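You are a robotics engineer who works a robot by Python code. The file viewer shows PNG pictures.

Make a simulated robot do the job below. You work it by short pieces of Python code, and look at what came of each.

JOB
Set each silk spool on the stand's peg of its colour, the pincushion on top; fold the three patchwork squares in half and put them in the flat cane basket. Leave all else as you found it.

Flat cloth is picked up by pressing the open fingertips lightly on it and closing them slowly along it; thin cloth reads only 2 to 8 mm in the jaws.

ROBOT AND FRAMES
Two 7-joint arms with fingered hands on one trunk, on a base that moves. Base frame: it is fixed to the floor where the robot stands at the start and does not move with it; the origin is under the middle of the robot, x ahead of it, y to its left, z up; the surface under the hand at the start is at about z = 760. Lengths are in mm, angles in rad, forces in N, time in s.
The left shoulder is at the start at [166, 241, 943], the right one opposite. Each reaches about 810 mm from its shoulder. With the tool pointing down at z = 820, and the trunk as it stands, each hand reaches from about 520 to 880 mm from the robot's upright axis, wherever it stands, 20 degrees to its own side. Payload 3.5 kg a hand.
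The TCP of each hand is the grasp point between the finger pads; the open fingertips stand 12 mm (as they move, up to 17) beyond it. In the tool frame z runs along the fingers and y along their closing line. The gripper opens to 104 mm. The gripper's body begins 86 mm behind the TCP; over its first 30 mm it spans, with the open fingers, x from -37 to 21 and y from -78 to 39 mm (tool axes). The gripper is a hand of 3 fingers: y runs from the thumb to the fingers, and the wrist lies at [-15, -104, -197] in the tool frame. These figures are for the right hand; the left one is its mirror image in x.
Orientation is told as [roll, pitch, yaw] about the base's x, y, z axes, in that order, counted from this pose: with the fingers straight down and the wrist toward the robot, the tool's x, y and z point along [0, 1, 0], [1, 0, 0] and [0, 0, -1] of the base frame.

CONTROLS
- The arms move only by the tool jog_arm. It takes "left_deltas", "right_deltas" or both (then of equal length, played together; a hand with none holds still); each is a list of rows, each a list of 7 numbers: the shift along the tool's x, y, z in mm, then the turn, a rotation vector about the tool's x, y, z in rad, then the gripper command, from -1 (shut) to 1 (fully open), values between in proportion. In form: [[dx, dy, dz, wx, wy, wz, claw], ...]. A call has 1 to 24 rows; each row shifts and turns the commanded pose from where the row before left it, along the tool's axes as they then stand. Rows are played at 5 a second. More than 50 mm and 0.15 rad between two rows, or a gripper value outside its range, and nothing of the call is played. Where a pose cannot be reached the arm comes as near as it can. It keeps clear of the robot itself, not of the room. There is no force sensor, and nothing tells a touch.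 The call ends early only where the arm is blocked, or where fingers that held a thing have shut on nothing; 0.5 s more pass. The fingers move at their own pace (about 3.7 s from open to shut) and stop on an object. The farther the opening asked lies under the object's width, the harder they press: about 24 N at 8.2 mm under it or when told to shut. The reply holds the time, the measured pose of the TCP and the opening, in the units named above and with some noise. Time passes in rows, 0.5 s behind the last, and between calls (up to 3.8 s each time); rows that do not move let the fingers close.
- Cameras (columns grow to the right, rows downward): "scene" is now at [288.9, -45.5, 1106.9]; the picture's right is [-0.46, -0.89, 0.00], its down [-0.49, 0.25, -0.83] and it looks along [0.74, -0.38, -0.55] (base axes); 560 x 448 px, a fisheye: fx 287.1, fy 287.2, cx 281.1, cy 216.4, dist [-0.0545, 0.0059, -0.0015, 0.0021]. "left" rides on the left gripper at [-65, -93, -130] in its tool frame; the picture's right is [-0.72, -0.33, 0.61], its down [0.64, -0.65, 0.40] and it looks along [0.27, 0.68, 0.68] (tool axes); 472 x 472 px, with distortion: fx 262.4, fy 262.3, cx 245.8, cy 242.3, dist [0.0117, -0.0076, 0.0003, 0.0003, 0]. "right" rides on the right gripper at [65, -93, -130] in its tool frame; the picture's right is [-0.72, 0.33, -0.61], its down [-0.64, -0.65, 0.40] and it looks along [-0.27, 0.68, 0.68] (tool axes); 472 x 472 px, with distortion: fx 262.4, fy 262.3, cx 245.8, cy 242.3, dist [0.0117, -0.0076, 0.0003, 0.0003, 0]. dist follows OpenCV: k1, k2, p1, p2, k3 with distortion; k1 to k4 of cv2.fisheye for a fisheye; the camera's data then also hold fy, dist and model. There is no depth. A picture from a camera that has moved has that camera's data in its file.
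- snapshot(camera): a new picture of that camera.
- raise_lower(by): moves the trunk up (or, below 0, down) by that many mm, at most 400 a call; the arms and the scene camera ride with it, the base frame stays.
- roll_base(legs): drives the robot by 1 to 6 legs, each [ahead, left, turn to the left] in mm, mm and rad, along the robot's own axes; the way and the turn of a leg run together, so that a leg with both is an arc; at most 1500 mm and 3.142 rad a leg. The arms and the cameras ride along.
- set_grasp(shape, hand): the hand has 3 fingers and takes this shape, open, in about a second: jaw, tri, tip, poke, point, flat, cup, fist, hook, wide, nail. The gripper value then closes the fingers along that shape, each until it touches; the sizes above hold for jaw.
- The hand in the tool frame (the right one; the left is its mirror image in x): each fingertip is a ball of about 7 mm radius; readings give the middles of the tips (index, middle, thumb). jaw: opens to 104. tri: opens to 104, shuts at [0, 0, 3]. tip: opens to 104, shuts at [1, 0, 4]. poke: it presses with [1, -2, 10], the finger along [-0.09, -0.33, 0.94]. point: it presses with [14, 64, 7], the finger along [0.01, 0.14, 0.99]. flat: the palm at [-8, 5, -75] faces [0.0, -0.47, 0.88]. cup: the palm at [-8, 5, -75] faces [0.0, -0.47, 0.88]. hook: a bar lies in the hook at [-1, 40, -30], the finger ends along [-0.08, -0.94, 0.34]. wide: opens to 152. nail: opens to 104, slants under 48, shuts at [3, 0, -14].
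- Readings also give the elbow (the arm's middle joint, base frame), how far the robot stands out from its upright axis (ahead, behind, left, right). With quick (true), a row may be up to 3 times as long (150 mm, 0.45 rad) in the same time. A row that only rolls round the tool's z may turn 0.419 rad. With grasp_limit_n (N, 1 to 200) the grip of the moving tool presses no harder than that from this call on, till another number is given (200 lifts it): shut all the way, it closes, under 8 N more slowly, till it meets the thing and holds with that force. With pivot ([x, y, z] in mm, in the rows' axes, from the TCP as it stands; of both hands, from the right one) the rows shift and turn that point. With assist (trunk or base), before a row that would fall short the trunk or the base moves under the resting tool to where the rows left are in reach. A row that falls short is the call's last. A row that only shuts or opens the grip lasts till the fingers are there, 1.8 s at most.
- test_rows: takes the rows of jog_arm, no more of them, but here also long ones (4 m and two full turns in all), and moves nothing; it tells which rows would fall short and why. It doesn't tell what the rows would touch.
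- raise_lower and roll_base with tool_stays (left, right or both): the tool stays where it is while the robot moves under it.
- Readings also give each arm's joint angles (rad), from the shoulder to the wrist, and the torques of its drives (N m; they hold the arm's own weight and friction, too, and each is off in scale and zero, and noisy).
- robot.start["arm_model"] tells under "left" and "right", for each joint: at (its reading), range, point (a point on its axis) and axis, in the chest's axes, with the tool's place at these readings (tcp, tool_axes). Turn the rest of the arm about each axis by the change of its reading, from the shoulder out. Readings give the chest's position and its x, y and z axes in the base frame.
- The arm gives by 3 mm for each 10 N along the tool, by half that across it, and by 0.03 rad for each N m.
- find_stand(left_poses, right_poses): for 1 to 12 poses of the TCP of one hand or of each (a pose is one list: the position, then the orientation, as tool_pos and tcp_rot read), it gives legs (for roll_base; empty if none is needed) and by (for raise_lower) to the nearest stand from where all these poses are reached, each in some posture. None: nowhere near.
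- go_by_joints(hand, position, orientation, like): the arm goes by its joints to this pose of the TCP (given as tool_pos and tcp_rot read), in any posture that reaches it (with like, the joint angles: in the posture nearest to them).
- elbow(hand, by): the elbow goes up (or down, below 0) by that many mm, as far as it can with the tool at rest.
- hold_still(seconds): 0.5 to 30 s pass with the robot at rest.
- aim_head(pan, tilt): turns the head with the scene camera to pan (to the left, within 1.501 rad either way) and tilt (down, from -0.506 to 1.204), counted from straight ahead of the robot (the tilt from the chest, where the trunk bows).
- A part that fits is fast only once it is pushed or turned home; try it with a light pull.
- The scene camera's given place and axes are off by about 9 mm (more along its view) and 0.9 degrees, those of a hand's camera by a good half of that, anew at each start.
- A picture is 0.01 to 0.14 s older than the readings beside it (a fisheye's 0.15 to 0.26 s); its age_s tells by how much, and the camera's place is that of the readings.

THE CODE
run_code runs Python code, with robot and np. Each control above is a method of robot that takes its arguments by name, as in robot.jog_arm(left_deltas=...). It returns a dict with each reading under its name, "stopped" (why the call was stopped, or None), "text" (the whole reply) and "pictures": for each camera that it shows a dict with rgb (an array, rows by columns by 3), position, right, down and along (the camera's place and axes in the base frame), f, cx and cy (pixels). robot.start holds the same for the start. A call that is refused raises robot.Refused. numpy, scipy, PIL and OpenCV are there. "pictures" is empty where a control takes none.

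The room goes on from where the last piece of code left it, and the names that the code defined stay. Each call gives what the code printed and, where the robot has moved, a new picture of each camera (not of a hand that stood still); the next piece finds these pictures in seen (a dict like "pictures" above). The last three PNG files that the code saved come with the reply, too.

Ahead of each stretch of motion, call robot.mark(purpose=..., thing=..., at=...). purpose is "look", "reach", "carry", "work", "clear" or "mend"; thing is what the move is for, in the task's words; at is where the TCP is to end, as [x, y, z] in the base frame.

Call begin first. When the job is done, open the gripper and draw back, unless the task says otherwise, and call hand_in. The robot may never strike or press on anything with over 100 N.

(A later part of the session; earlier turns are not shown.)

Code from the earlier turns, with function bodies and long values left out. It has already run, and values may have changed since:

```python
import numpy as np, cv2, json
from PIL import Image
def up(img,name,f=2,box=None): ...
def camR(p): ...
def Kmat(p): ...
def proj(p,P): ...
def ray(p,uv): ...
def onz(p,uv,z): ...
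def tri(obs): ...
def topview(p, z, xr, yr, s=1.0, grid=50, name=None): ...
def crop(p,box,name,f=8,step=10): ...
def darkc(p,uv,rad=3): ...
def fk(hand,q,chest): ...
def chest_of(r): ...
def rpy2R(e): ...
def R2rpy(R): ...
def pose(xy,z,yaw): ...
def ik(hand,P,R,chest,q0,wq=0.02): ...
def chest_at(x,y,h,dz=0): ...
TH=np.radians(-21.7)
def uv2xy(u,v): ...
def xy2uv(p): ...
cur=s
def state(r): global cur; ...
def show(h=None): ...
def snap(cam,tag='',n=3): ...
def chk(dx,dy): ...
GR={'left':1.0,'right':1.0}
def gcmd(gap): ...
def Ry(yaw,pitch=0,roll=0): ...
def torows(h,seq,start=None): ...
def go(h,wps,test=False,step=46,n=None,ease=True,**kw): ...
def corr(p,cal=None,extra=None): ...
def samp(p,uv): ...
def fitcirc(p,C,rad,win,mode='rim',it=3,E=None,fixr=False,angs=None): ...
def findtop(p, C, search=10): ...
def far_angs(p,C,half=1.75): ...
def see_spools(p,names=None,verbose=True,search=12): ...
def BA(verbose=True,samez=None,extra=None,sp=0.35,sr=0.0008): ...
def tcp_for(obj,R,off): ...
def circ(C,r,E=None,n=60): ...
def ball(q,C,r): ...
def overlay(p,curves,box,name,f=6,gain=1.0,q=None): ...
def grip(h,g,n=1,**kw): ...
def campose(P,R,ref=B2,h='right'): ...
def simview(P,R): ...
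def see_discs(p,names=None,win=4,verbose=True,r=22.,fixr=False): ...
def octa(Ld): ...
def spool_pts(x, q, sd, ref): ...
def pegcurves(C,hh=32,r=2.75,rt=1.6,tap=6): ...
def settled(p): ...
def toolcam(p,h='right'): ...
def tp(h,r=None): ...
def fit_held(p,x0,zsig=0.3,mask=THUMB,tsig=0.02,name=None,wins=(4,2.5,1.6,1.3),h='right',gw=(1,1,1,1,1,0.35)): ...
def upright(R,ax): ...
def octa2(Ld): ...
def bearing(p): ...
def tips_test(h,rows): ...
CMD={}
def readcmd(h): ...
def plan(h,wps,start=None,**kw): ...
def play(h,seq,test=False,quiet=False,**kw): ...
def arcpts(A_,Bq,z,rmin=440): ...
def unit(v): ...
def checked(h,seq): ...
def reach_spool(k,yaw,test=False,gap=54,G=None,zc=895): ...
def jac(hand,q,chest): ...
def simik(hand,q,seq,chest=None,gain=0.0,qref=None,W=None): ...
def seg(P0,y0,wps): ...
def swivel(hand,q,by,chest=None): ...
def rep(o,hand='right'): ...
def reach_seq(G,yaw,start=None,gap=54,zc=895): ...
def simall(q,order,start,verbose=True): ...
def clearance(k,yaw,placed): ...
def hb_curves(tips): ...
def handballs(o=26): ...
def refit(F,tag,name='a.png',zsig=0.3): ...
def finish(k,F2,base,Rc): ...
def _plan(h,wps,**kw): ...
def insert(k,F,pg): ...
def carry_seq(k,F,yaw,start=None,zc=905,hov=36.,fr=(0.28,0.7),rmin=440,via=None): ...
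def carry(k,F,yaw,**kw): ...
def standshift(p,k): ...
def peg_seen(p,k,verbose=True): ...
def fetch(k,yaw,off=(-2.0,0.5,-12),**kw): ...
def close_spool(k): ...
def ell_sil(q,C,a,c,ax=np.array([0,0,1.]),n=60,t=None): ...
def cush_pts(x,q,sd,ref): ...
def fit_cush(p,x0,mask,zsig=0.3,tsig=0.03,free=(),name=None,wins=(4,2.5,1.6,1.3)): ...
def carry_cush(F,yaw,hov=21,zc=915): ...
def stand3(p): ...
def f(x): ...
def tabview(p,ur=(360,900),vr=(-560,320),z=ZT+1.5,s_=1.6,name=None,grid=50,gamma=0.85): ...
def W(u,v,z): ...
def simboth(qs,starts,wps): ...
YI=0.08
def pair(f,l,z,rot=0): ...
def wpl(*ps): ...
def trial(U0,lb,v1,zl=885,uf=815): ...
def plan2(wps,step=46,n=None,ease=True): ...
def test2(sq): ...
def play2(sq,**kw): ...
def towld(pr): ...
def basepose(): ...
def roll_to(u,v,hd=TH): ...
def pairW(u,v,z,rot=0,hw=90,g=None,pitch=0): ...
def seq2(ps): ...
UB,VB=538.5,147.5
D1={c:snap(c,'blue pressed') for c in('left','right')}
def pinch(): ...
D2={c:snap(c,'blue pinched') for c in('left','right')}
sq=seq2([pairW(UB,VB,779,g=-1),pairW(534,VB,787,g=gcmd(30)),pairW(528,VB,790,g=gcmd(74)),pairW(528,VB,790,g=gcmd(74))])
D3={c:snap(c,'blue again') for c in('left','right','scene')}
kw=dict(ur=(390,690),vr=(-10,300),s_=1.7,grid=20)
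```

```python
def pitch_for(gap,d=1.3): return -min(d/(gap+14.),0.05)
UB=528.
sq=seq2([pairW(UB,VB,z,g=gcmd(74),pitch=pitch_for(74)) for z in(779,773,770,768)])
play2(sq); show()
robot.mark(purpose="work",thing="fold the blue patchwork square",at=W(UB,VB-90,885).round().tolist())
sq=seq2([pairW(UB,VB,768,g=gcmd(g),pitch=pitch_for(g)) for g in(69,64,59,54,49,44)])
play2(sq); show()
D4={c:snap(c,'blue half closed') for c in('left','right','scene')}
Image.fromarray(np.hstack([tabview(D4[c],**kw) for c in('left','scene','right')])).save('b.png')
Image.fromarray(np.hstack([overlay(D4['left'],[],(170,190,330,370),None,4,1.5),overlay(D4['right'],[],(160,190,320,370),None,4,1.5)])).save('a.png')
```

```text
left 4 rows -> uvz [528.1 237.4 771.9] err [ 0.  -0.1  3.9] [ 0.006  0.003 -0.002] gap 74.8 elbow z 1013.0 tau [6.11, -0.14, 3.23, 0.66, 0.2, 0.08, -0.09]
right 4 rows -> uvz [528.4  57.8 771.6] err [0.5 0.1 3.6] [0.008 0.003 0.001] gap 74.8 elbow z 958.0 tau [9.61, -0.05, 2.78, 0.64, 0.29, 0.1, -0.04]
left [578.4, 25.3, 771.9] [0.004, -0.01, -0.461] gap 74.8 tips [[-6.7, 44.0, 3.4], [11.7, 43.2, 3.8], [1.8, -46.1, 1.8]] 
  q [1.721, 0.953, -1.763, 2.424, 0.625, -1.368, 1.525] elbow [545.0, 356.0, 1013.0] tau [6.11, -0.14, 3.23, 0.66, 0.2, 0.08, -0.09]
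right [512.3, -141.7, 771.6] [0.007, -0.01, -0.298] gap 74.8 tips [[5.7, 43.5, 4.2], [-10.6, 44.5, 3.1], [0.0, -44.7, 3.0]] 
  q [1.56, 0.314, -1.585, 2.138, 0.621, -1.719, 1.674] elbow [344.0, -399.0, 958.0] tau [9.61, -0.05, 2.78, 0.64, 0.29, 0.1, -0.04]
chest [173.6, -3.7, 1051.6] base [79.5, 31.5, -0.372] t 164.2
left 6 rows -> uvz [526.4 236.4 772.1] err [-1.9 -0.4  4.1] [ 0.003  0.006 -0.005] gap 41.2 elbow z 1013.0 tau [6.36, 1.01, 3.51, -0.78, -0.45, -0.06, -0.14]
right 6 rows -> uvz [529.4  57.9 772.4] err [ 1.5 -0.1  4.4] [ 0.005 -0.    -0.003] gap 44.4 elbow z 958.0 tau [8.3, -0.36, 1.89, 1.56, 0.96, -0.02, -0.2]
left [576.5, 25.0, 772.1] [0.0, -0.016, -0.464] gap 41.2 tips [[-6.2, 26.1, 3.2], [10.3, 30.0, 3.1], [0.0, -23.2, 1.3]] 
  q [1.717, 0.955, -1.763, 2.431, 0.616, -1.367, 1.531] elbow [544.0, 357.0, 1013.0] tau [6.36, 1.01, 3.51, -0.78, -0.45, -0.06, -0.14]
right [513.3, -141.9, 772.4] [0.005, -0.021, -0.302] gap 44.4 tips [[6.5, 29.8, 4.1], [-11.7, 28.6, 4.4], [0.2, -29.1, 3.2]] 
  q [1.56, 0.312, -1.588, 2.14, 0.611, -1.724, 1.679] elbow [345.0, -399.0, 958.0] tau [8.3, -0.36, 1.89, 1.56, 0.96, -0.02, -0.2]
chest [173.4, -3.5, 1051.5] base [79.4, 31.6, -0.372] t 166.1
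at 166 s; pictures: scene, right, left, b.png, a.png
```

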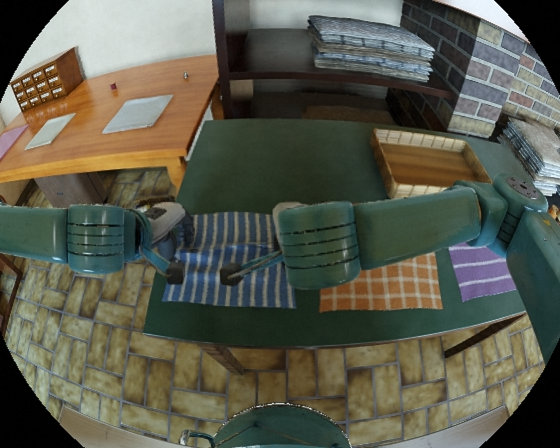

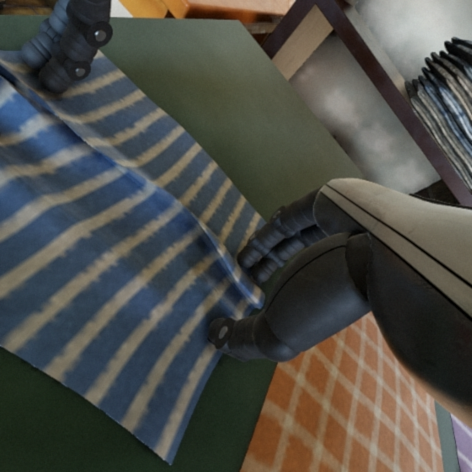

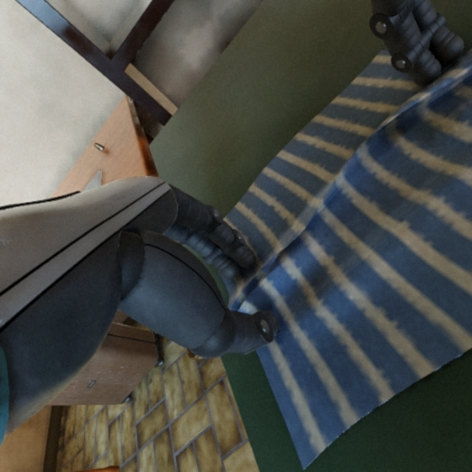

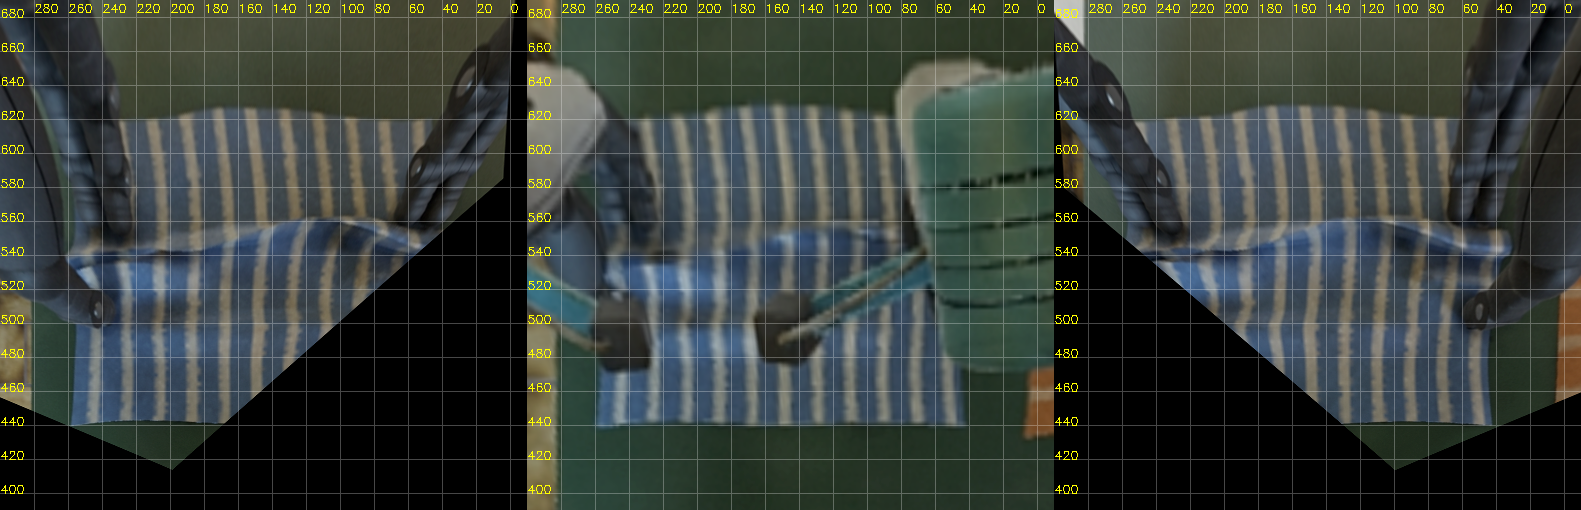

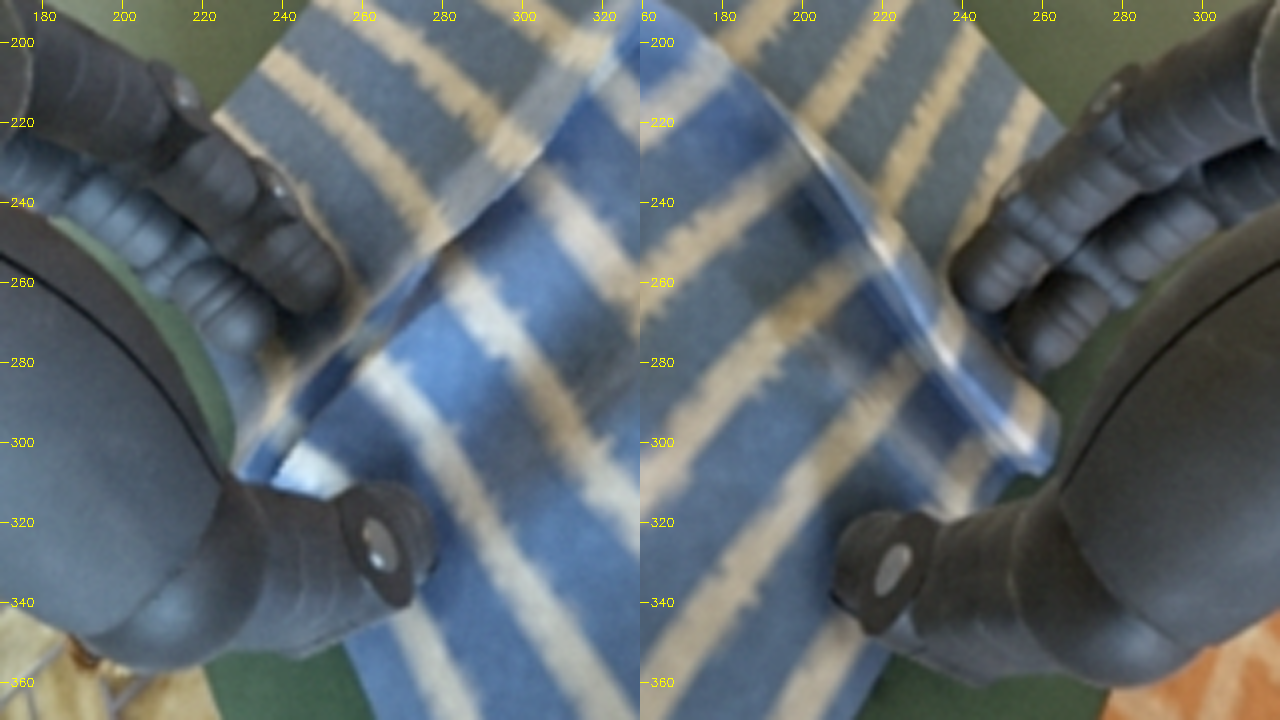

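```python
sq=seq2([pairW(UB,VB,z,g=gcmd(g),pitch=pitch_for(max(g,10))) for g,z in((39,768),(34,768),(29,768),(24,768.5),(19,769),(14,769.5),(8,770),(0,770.5),(0,770.5),(0,770.5))])
play2(sq); show()
D5={c:snap(c,'blue closed') for c in('left','right','scene')}
Image.fromarray(np.hstack([tabview(D5[c],**kw) for c in('left','scene','right')])).save('b.png')
Image.fromarray(np.hstack([overlay(D5['left'],[],(170,190,330,370),None,4,1.5),overlay(D5['right'],[],(160,190,320,370),None,4,1.5)])).save('a.png')
```

```text
left 10 rows -> uvz [526.8 236.7 771.8] err [-1.4 -0.3  1.3] [-0.    -0.001  0.003] gap 7.8 elbow z 1009.0 tau [7.27, 1.3, 4.46, 0.37, -0.29, -0.45, -0.19]
right 10 rows -> uvz [528.1  58.4 772. ] err [0.5 0.8 1.5] [ 0.003 -0.002  0.001] gap 4.3 elbow z 957.0 tau [10.38, 0.34, 3.39, 1.09, 0.03, -0.39, -0.03]
left [577.0, 25.1, 771.8] [0.0, -0.051, -0.456] gap 7.8 tips [[-2.5, 11.9, 3.7], [11.2, 8.4, 0.6], [-0.6, -1.3, -0.1]] 
  q [1.702, 0.96, -1.77, 2.454, 0.555, -1.384, 1.559] elbow [543.0, 358.0, 1009.0] tau [7.27, 1.3, 4.46, 0.37, -0.29, -0.45, -0.19]
right [512.3, -141.0, 772.0] [0.003, -0.051, -0.298] gap 4.3 tips [[3.0, 7.8, 3.3], [-10.9, 5.7, 1.7], [1.2, 0.7, -1.0]] 
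  q [1.559, 0.307, -1.606, 2.159, 0.571, -1.74, 1.695] elbow [345.0, -397.0, 957.0] tau [10.38, 0.34, 3.39, 1.09, 0.03, -0.39, -0.03]
chest [174.3, -4.0, 1051.2] base [79.5, 31.5, -0.372] t 168.9
at 169 s; pictures: scene, right, left, b.png, a.png
```

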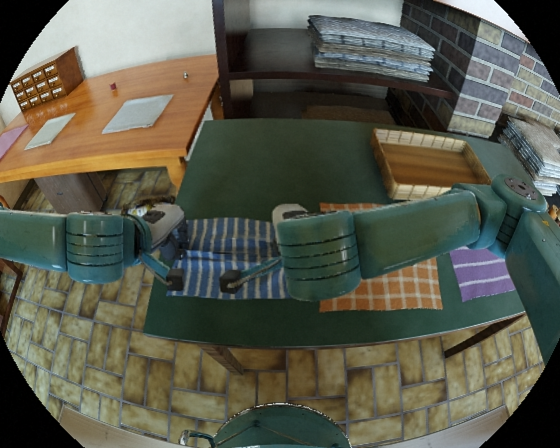

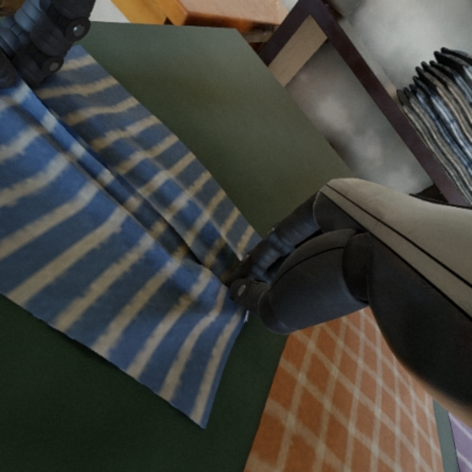

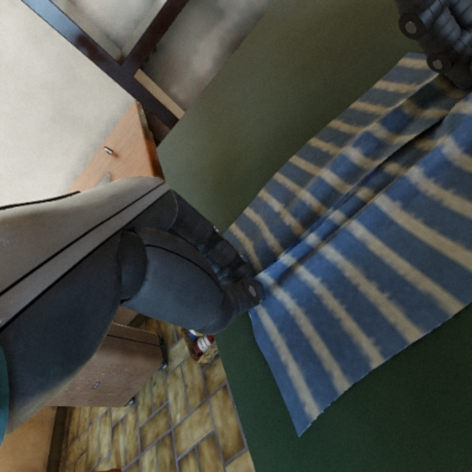

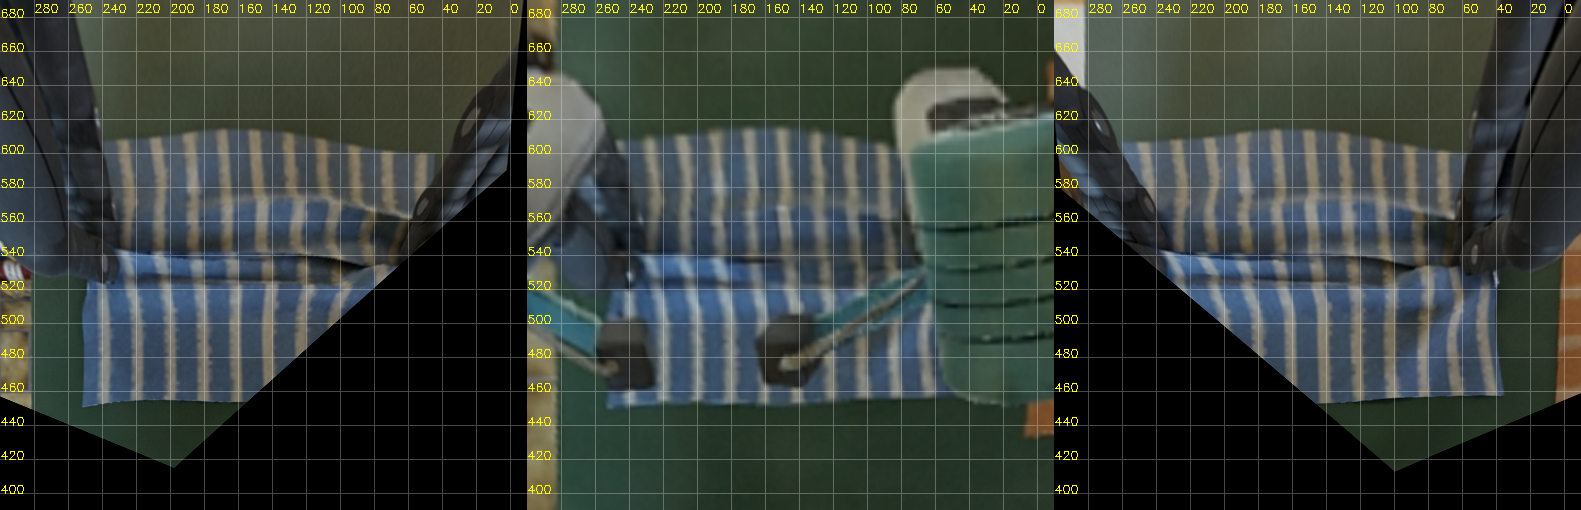

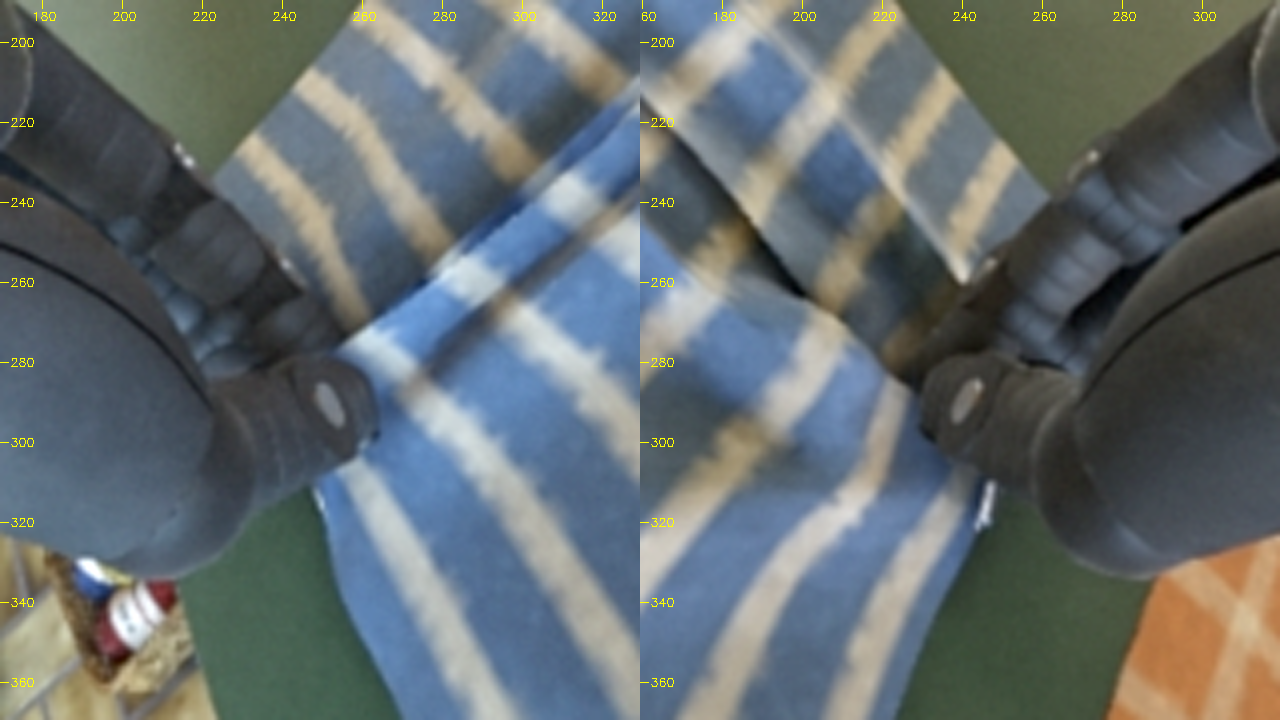

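```python
robot.mark(purpose="mend",thing="blue patchwork square: spread the pleats out",at=W(UB,VB-90,768).round().tolist())
sq=seq2([pairW(UB,VB,z,g=gcmd(g),pitch=pitch_for(max(g,10))) for g,z in((10,769.5),(15,768.5),(20,768),(25,768),(30,768),(35,768),(40,768),(45,768),(50,768),(55,768),(60,768),(65,768),(70,768),(75,768),(80,768))])
play2(sq); show()
D6={c:snap(c,'blue respread') for c in('left','right','scene')}
Image.fromarray(np.hstack([tabview(D6[c],**kw) for c in('left','scene','right')])).save('b.png')
```

```text
left 15 rows -> uvz [528.6 236.9 772.1] err [ 0.3 -0.7  4.1] [ 0.001  0.002 -0.   ] gap 80.2 elbow z 1012.0 tau [4.82, 0.91, 2.26, 1.3, 0.51, -0.34, -0.23]
right 15 rows -> uvz [528.3  58.  771.6] err [0.5 0.4 3.6] [ 0.008  0.003 -0.001] gap 81.5 elbow z 961.0 tau [9.34, 0.94, 2.29, 0.41, 0.13, -0.43, -0.17]
left [578.7, 24.7, 772.1] [0.0, -0.012, -0.459] gap 80.2 tips [[-6.1, 46.8, 3.4], [11.1, 47.0, 4.7], [0.6, -45.7, 3.4]] 
  q [1.717, 0.953, -1.756, 2.426, 0.627, -1.368, 1.525] elbow [545.0, 356.0, 1012.0] tau [4.82, 0.91, 2.26, 1.3, 0.51, -0.34, -0.23]
right [512.3, -141.4, 771.6] [0.007, -0.009, -0.3] gap 81.5 tips [[5.6, 46.5, 4.5], [-10.9, 50.7, 4.4], [0.3, -47.2, 2.6]] 
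  q [1.573, 0.312, -1.595, 2.138, 0.63, -1.716, 1.686] elbow [346.0, -399.0, 961.0] tau [9.34, 0.94, 2.29, 0.41, 0.13, -0.43, -0.17]
chest [174.1, -3.9, 1051.1] base [79.5, 31.5, -0.372] t 172.9
at 173 s; pictures: scene, right, left, b.png
```

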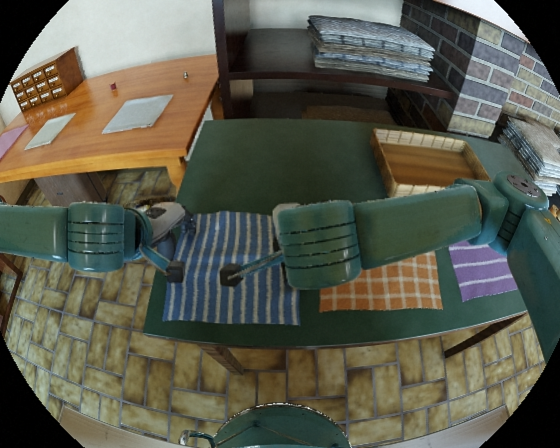

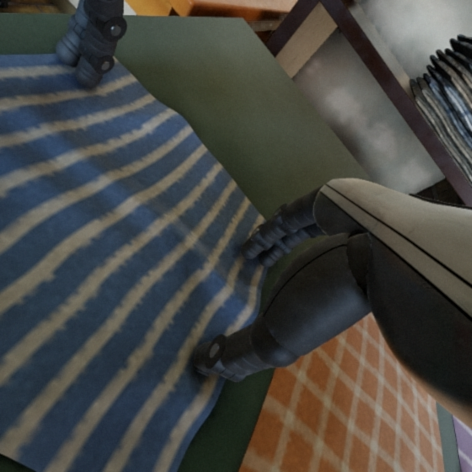

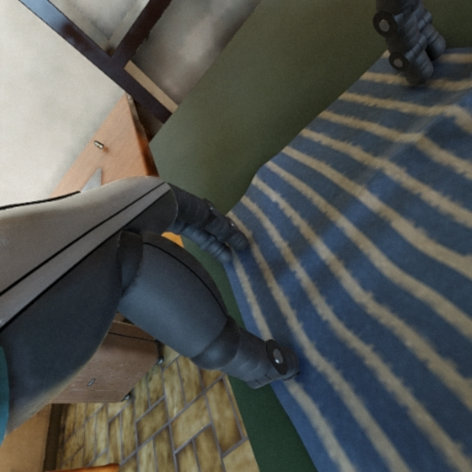

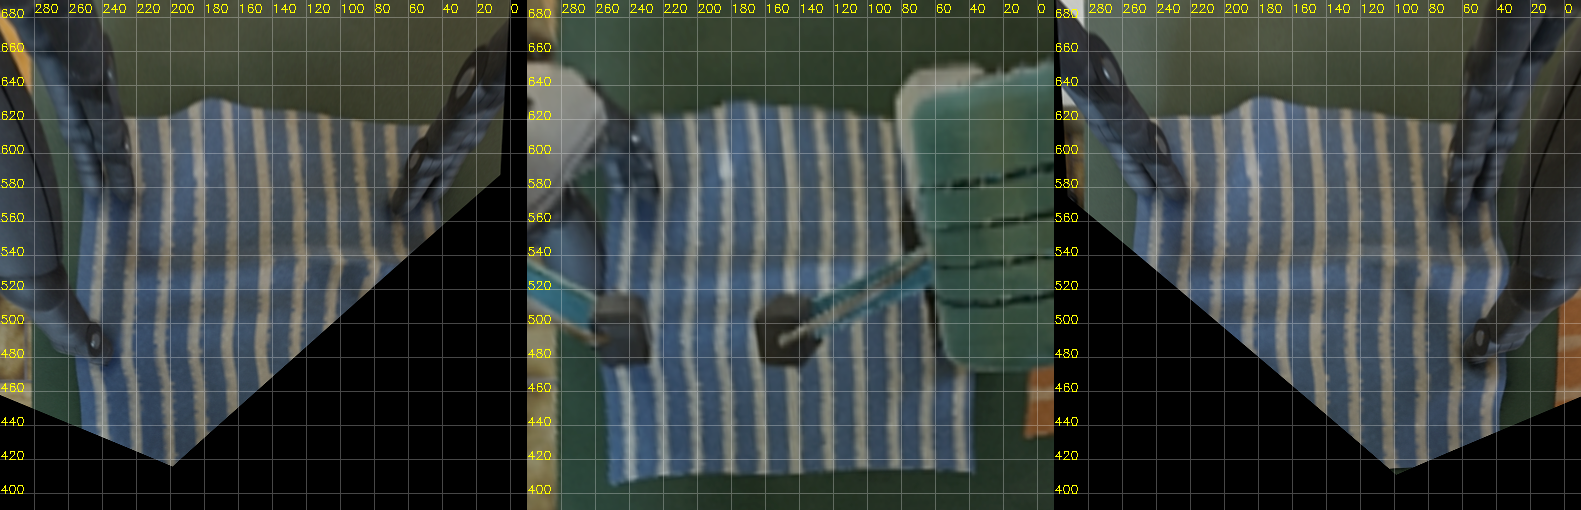

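```python
def pitch_for(gap,d=1.35): return -min(d/(gap+14.),0.05)
UB=518.; RB=np.arctan2(5,180.); VB=147.5
g0=32
sq=seq2([pairW(528,VB,777,g=gcmd(80),pitch=pitch_for(80))]+[pairW(528+(UB-528)*t,VB,781,rot=RB*t,g=gcmd(80+(g0-80)*t),pitch=pitch_for(80+(g0-80)*t)) for t in np.linspace(0.12,1,8)]+[pairW(UB,VB,z,rot=RB,g=gcmd(g0),pitch=pitch_for(g0)) for z in(777,773,770,768)])
assert test2(sq); play2(sq); show()
robot.mark(purpose="work",thing="fold the blue patchwork square",at=W(UB,VB-90,885).round().tolist())
def closeseq(u,v,rot,hw=90,zc=768): return seq2([pairW(u,v,z,rot=rot,hw=hw,g=gcmd(g),pitch=pitch_for(max(g,10))) for g,z in((27.5,zc),(23,zc),(18.5,zc),(14,zc+.5),(8,zc+1),(0,zc+2),(0,zc+2.5),(0,zc+2.5))])
play2(closeseq(UB,VB,RB)); show()
D7={c:snap(c,'blue closed 2') for c in('left','right','scene')}
Image.fromarray(np.hstack([tabview(D7[c],**kw) for c in('left','scene','right')])).save('b.png')
Image.fromarray(np.hstack([overlay(D7['left'],[],(170,190,330,370),None,4,1.5),overlay(D7['right'],[],(160,190,320,370),None,4,1.5)])).save('a.png')
```

```text
left 13 end [ 1.69  0.95 -1.77  2.48  0.56 -1.42  1.59] elbow [ 543.  357. 1007.] minz 1007 margin 0.02 (j4 row 8) maxdq 0.02
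  right 13 end [ 1.57  0.31 -1.62  2.17  0.59 -1.72  1.69] elbow [ 344. -399.  959.] minz 959 margin 0.27 (j6 row 8) maxdq 0.01
in reach
left 13 rows -> uvz [514.8 236.8 772.8] err [-0.9 -0.3  4.8] [-0.001 -0.001 -0.004] gap 32.9 elbow z 1010.0 tau [5.52, 1.05, 2.73, 0.13, 0.34, -0.06, -0.23]
right 13 rows -> uvz [521.   58.4 772.1] err [0.8 0.6 4.1] [ 0.006  0.002 -0.001] gap 32.6 elbow z 959.0 tau [9.23, 0.44, 2.45, 0.31, 0.48, 0.09, -0.1]
left [565.9, 29.7, 772.8] [0.0, -0.031, -0.435] gap 32.9 tips [[-5.9, 23.5, 3.5], [11.2, 22.9, 3.2], [-0.5, -24.6, 2.9]] 
  q [1.705, 0.955, -1.775, 2.484, 0.572, -1.424, 1.593] elbow [544.0, 357.0, 1010.0] tau [5.52, 1.05, 2.73, 0.13, 0.34, -0.06, -0.23]
right [505.7, -138.4, 772.1] [0.005, -0.026, -0.272] gap 32.6 tips [[5.6, 23.1, 4.3], [-11.7, 22.8, 3.7], [0.6, -21.5, 2.4]] 
  q [1.562, 0.316, -1.604, 2.171, 0.599, -1.723, 1.681] elbow [344.0, -399.0, 959.0] tau [9.23, 0.44, 2.45, 0.31, 0.48, 0.09, -0.1]
chest [173.3, -3.7, 1051.8] base [79.5, 31.5, -0.372] t 176.5
left 8 rows -> uvz [514.9 237.7 771.5] err [-0.5  0.5  1. ] [-0.    -0.001 -0.002] gap 3.9 elbow z 1008.0 tau [7.33, -0.15, 5.07, 1.05, -0.28, 0.15, -0.05]
right 8 rows -> uvz [521.1  58.1 771.5] err [0.8 0.3 1. ] [ 0.003 -0.002  0.   ] gap 4.9 elbow z 958.0 tau [10.62, -0.27, 3.54, 1.05, 0.04, -0.12, -0.03]
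left [566.3, 30.5, 771.5] [0.0, -0.051, -0.433] gap 3.9 tips [[-3.6, 7.1, 3.0], [11.4, 3.6, 2.2], [0.5, 1.9, -2.2]] 
  q [1.695, 0.958, -1.782, 2.494, 0.536, -1.433, 1.604] elbow [543.0, 358.0, 1008.0] tau [7.33, -0.15, 5.07, 1.05, -0.28, 0.15, -0.05]
right [505.7, -138.7, 771.5] [0.003, -0.051, -0.271] gap 4.9 tips [[11.2, 4.8, 2.0], [-10.7, 4.9, 1.3], [0.9, -2.0, -1.1]] 
  q [1.56, 0.316, -1.618, 2.185, 0.567, -1.735, 1.693] elbow [344.0, -399.0, 958.0] tau [10.62, -0.27, 3.54, 1.05, 0.04, -0.12, -0.03]
chest [174.2, -3.7, 1051.5] base [79.5, 31.6, -0.372] t 178.9
at 179 s; pictures: scene, right, left, b.png, a.png
```

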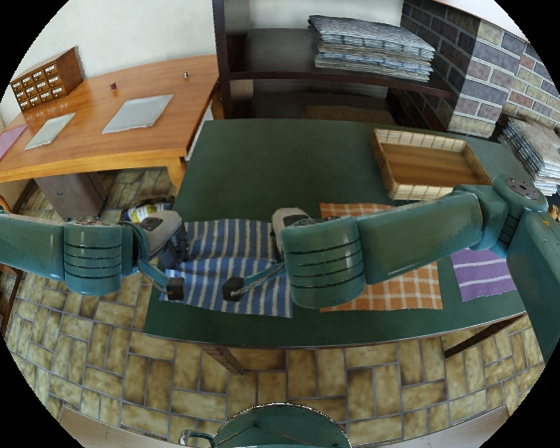

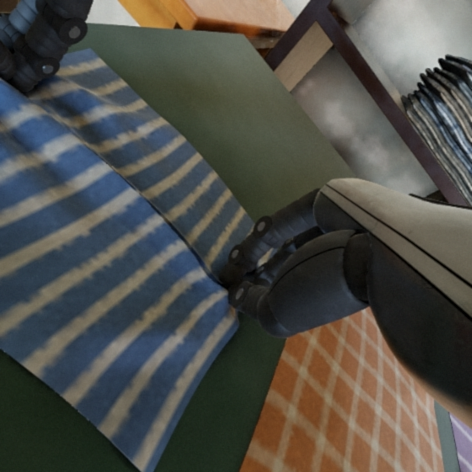

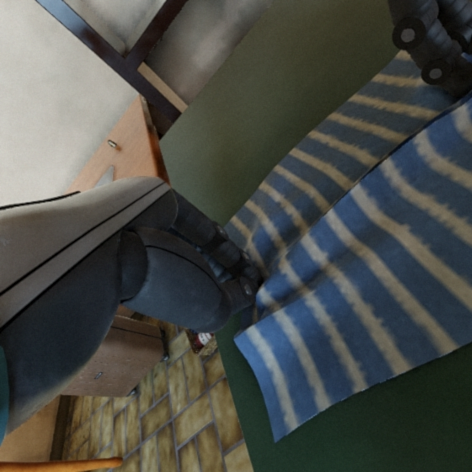

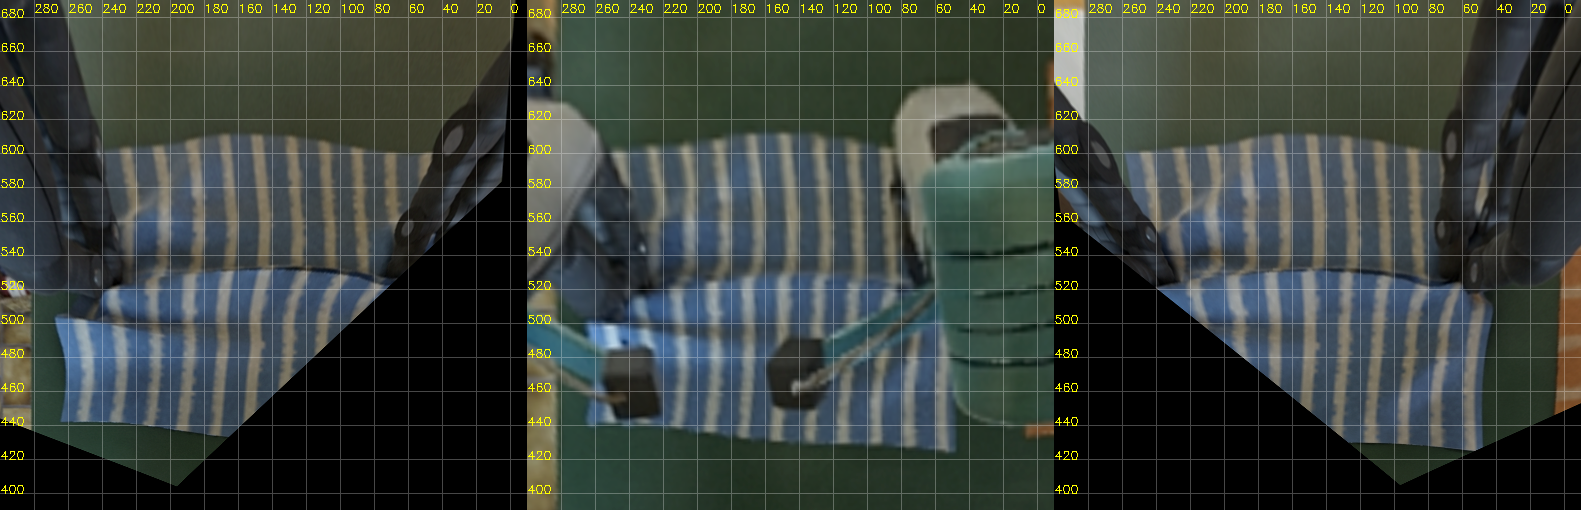

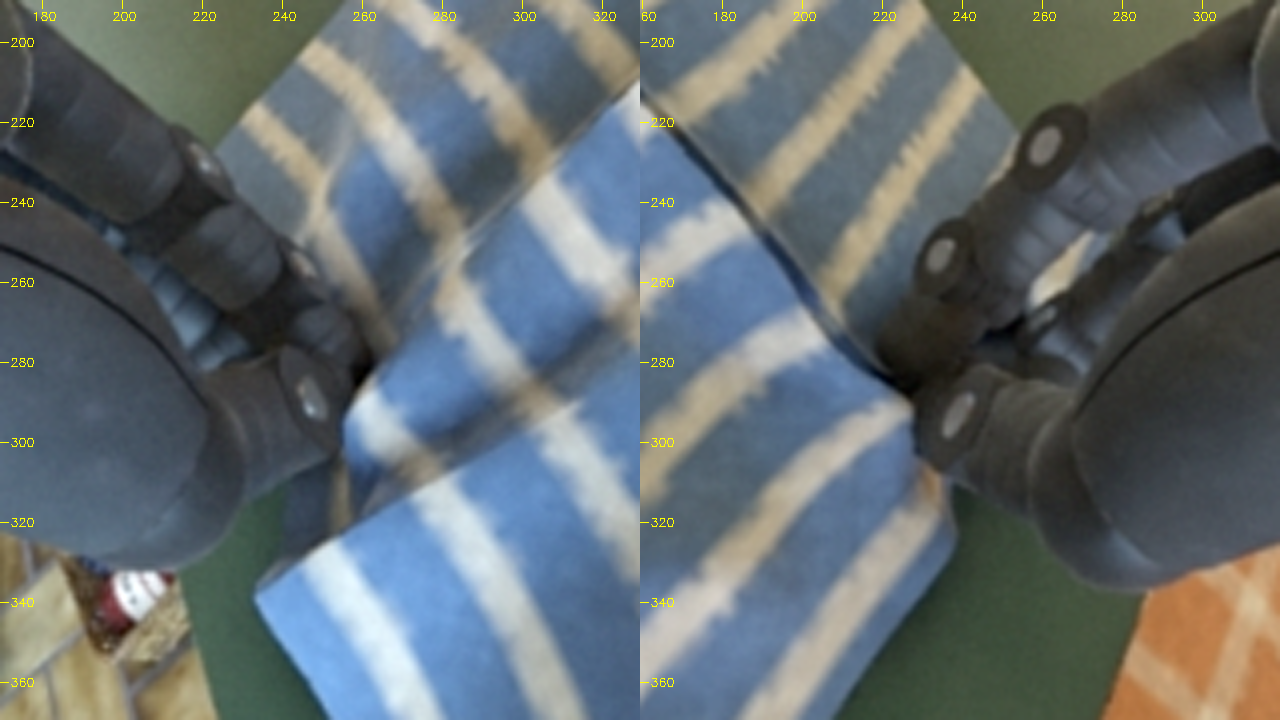

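```python
sq=seq2([pairW(u,VB,z,rot=RB*r_,g=-1,pitch=pt) for u,z,r_,pt in((519,778,1,-.05),(522,795,.9,-.04),(528,820,.7,-.03),(535,848,.4,-.015),(543,873,.2,0),(550,887,0,0),(552,890,0,0))])
assert test2(sq); play2(sq); show()
D8={c:snap(c,'blue hanging') for c in('left','right','scene')}
up(D8['scene']['rgb'],'a.png',4,box=(100,120,400,360))
Image.fromarray(np.hstack([overlay(D8[c],[],(0,0,472,472),None,2,1.4)[::1,::1] for c in('left','right')])).save('b.png')
```

```text
left 7 end [ 2.    0.95 -1.55  2.36  1.09 -1.45  1.36] elbow [ 546.  354. 1074.] minz 1011 margin 0.02 (j4 row 1) maxdq 0.14
  right 7 end [ 1.76  0.29 -1.34  2.08  0.93 -1.83  1.55] elbow [ 359. -398. 1025.] minz 961 margin 0.17 (j6 row 5) maxdq 0.09
in reach
STOPPED stopped in row 5 (left hand): the held thing left the tool; the commanded pose is now the measured one
clock: 180.5
left_tool_pos: [585.7, 23.4, 853.4]
left_tcp_rot: [-0.003, -0.009, -0.45]
left_finger_gap: 0.0
left_shape: jaw
left_fingertips: [[-6.0, 5.4, 4.7], [11.3, 3.3, 4.1], [0.0, -3.3, 2.1]]
left_joint angles: [1.92, 0.969, -1.623, 2.445, 0.942, -1.442, 1.45]
left_joint torques: [8.98, 0.02, 6.23, -0.31, -0.47, 0.18, -0.09]
left_elbow: [545.0, 359.0, 1057.0]
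right_tool_pos: [521.6, -144.6, 853.3]
right_tcp_rot: [-0.002, -0.017, -0.284]
right_finger_gap: 0.0
right_shape: jaw
right_fingertips: [[5.6, -2.8, 0.3], [-9.5, 10.9, 5.7], [-2.5, 5.1, -2.3]]
right_joint angles: [1.761, 0.305, -1.475, 2.152, 0.864, -1.768, 1.648]
right_joint torques: [12.27, 0.71, 4.87, -0.11, -0.38, 0.01, 0.13]
ri
cmd left [585.4  23.3 853.1] [-0.0028 -0.011  -0.449 ] meas-cmd [0.3 0.1 0.3] [ 0.0006  0.0019 -0.001 ]
cmd right [ 521.1 -145.9  853.2] [-0.002  -0.0144 -0.2872] meas-cmd [0.5 1.3 0.1] [-0.0007 -0.0025  0.0032]
Traceback (most recent call last):
  File "code76", line 3, in <module>
    assert test2(sq); play2(sq); show()
                      ~~~~~^^^^
  File "code66", line 16, in play2
    print(r['text'][:700]); readcmd('left'); readcmd('right'); raise RuntimeError('stopped')
                                                               ^^^^^^^^^^^^^^^^^^^^^^^^^^^^^
RuntimeError: stopped
at 184 s; pictures: scene, right, left
```

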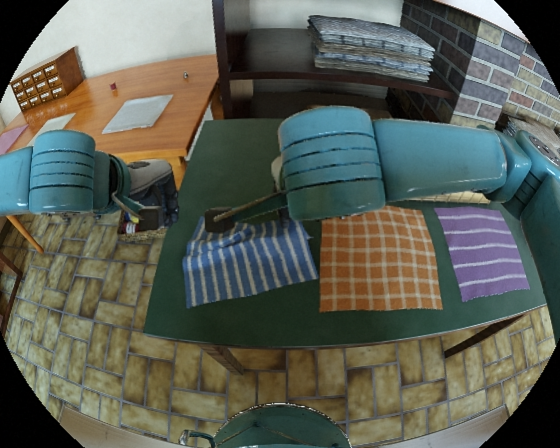

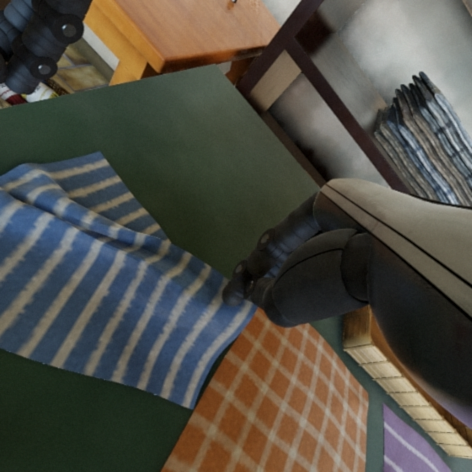

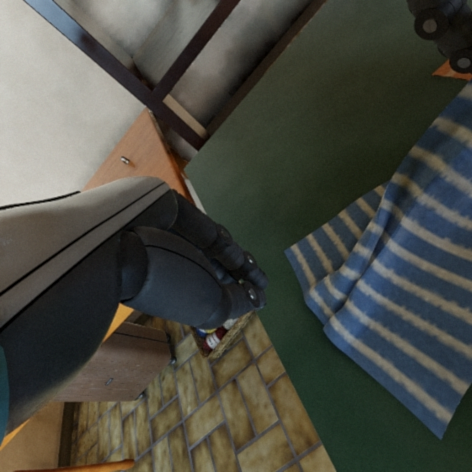

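```python
show()
D8={c:snap(c,'blue left lost') for c in('left','right','scene')}
up(D8['scene']['rgb'],'a.png',5,box=(130,150,370,340))
Image.fromarray(np.hstack([overlay(D8['left'],[],(172,0,472,472),None,2,1.4),overlay(D8['right'],[],(0,0,330,472),None,2,1.4)])).save('b.png')
Image.fromarray(np.hstack([tabview(D8[c],**kw) for c in('left','scene','right')])).save('c.png')
```

```text
left [585.7, 23.4, 853.4] [-0.003, -0.009, -0.45] gap 0.0 tips [[-6.0, 5.4, 4.7], [11.3, 3.3, 4.1], [0.0, -3.3, 2.1]] 
  q [1.92, 0.969, -1.623, 2.445, 0.942, -1.442, 1.45] elbow [545.0, 359.0, 1057.0] tau [8.98, 0.02, 6.23, -0.31, -0.47, 0.18, -0.09]
right [521.6, -144.6, 853.3] [-0.002, -0.017, -0.284] gap 0.0 tips [[5.6, -2.8, 0.3], [-9.5, 10.9, 5.7], [-2.5, 5.1, -2.3]] 
  q [1.761, 0.305, -1.475, 2.152, 0.864, -1.768, 1.648] elbow [357.0, -401.0, 1020.0] tau [12.27, 0.71, 4.87, -0.11, -0.38, 0.01, 0.13]
chest [174.4, -3.6, 1051.9] base [79.5, 31.6, -0.372] t 180.5
at 184 s; pictures: a.png, b.png, c.png
```

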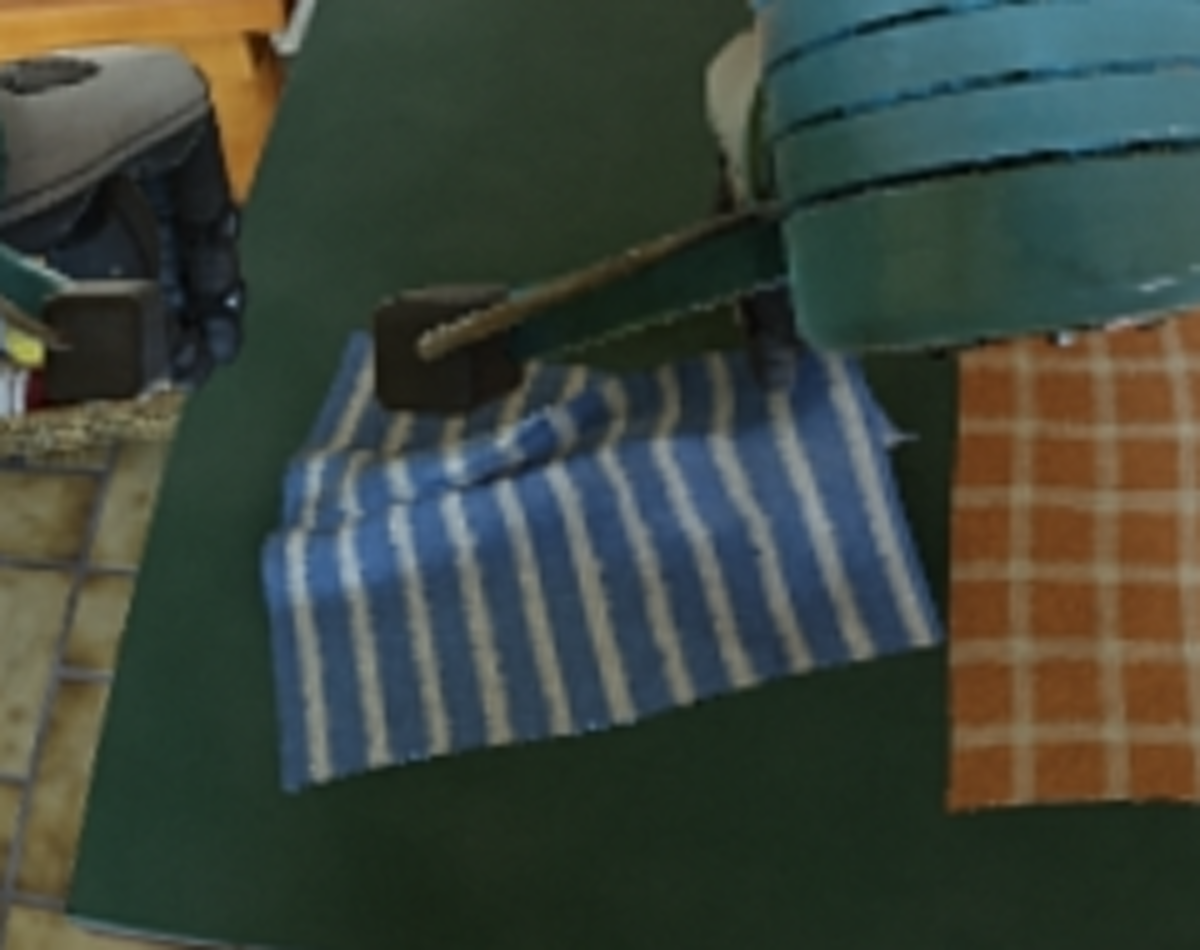

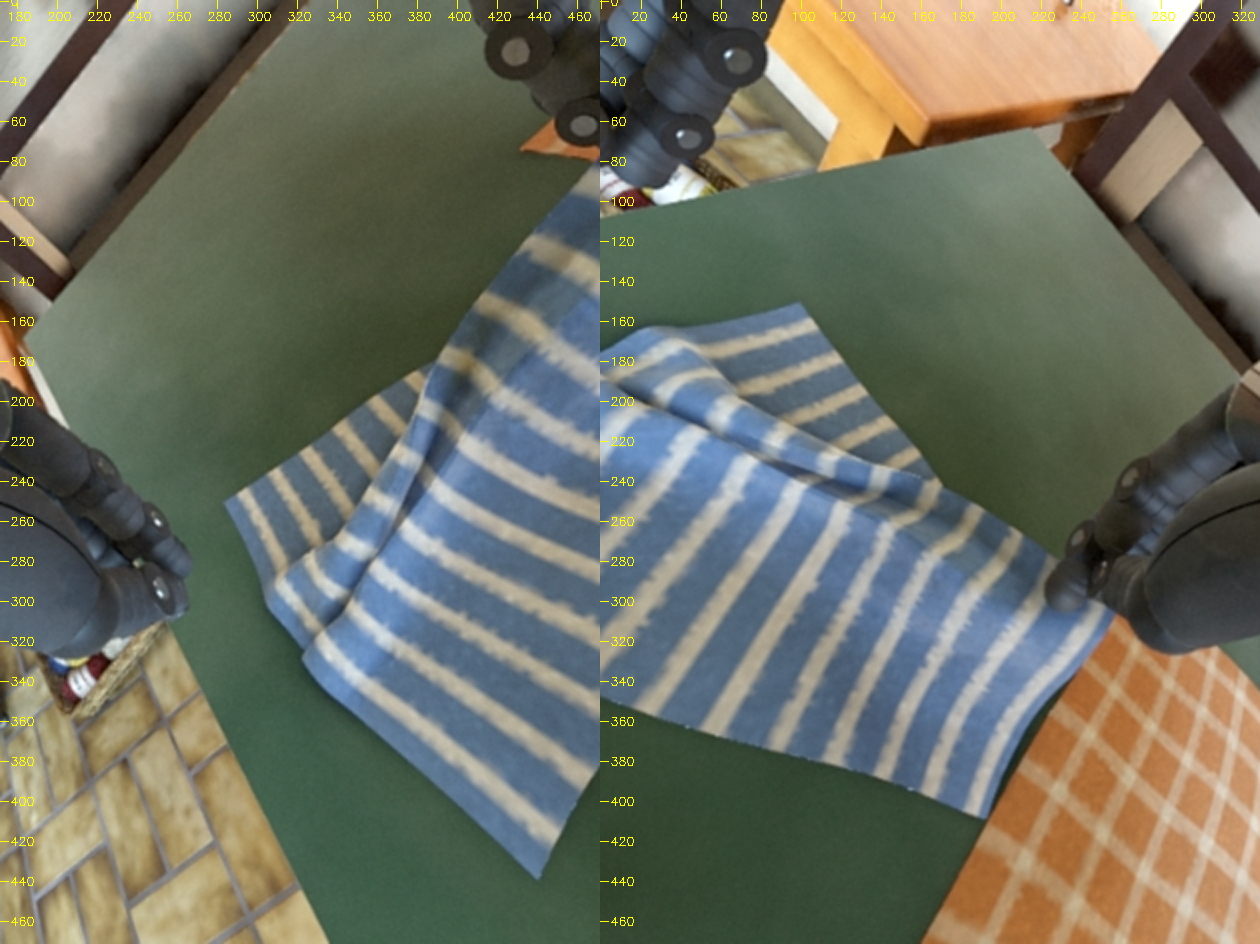

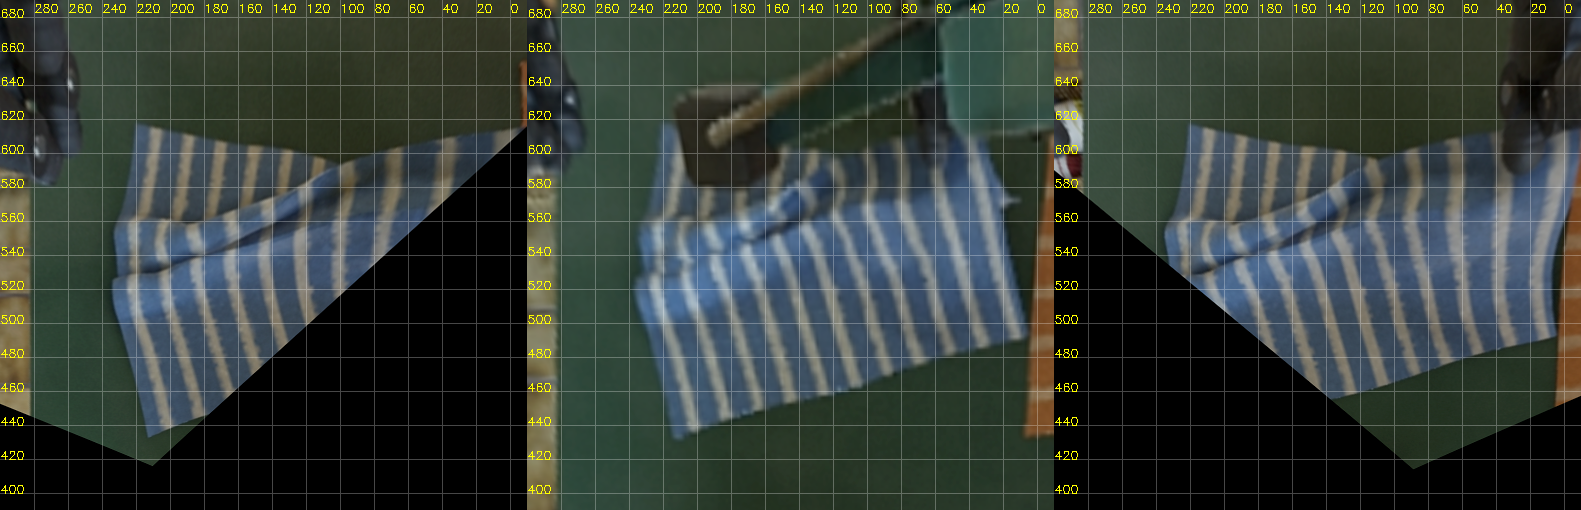

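```python
GR['left']=-1;GR['right']=-1
def one(h,u,v,z,g,rot=0,pitch=None):
    sg=1 if h=='left' else -1
    return (W(u,v,z),Ry(TH+rot-sg*YI,pitch_for(max(g,10)) if pitch is None else pitch),gcmd(g))
def test1(h,sq):
    t=robot.test_rows(**{h+'_deltas':torows(h,sq,CMD[h])[:24]})['text']; print(rep(simik(h,cur[h+'_joint angles'],sq),h)); ok='every row is in reach' in t; print('in reach' if ok else t); return ok
robot.mark(purpose="mend",thing="blue patchwork square: flatten its left end",at=W(532,201,768).round().tolist())
sq=[one('left',u,v,z,g,rot=r_,pitch=pt) for u,v,z,g,r_,pt in((535,236,845,10,0,-.01),(534,233,833,18,0,-.012),(533,228,821,26,.02,-.014),(532,221,810,34,.04,-.016),(532,213,801,42,.06,-.018),(532,206,795,50,.08,-.019),(532,202,791,56,.08,-.019),(532,201,788,56,.08,-.019),(532,201,785,56,.08,-.019),(532,201,781,56,.08,-.019),(532,201,776,56,.08,-.019),(532,201,771,56,.08,-.019),(532,201,768,56,.08,-.019))]
sq+=[one('left',532,201,768,g,rot=.08) for g in(61,66,71,76,81,86,91,97)]
assert test1('left',sq); play('left',sq); show()
D9={c:snap(c,'blue left spread') for c in('left','right','scene')}
Image.fromarray(np.hstack([tabview(D9[c],**kw) for c in('left','scene','right')])).save('c.png')
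```

```text
end [ 1.71  0.77 -1.76  2.37  0.63 -1.51  1.69] elbow [ 566.  305. 1007.] minz 1006 margin 0.07 (j4 row 1) maxdq 0.05
in reach
left 21 rows -> [568.  -10.1 770.9] err [-0.6 -0.2  2.9] [-0.005 -0.007 -0.002] gap 96.7
left [568.0, -10.1, 770.9] [-0.002, -0.021, -0.381] gap 96.7 tips [[-5.5, 55.3, 4.3], [10.9, 58.6, 3.6], [-0.4, -59.3, 1.7]] 
  q [1.716, 0.771, -1.754, 2.384, 0.627, -1.513, 1.691] elbow [566.0, 306.0, 1006.0] tau [8.12, 1.09, 4.43, -0.54, -0.14, -0.1, -0.12]
right [521.0, -145.0, 853.1] [-0.002, -0.017, -0.286] gap 0.0 tips [[4.9, -6.8, -0.8], [-10.7, 11.8, 6.7], [-2.8, 8.2, -4.3]] 
  q [1.761, 0.305, -1.473, 2.154, 0.866, -1.772, 1.648] elbow [357.0, -401.0, 1019.0] tau [12.98, 0.04, 4.87, -0.06, -0.37, 0.01, 0.11]
chest [174.1, -3.9, 1051.0] base [79.4, 31.5, -0.372] t 189.3
at 190 s; pictures: scene, left, c.png
```

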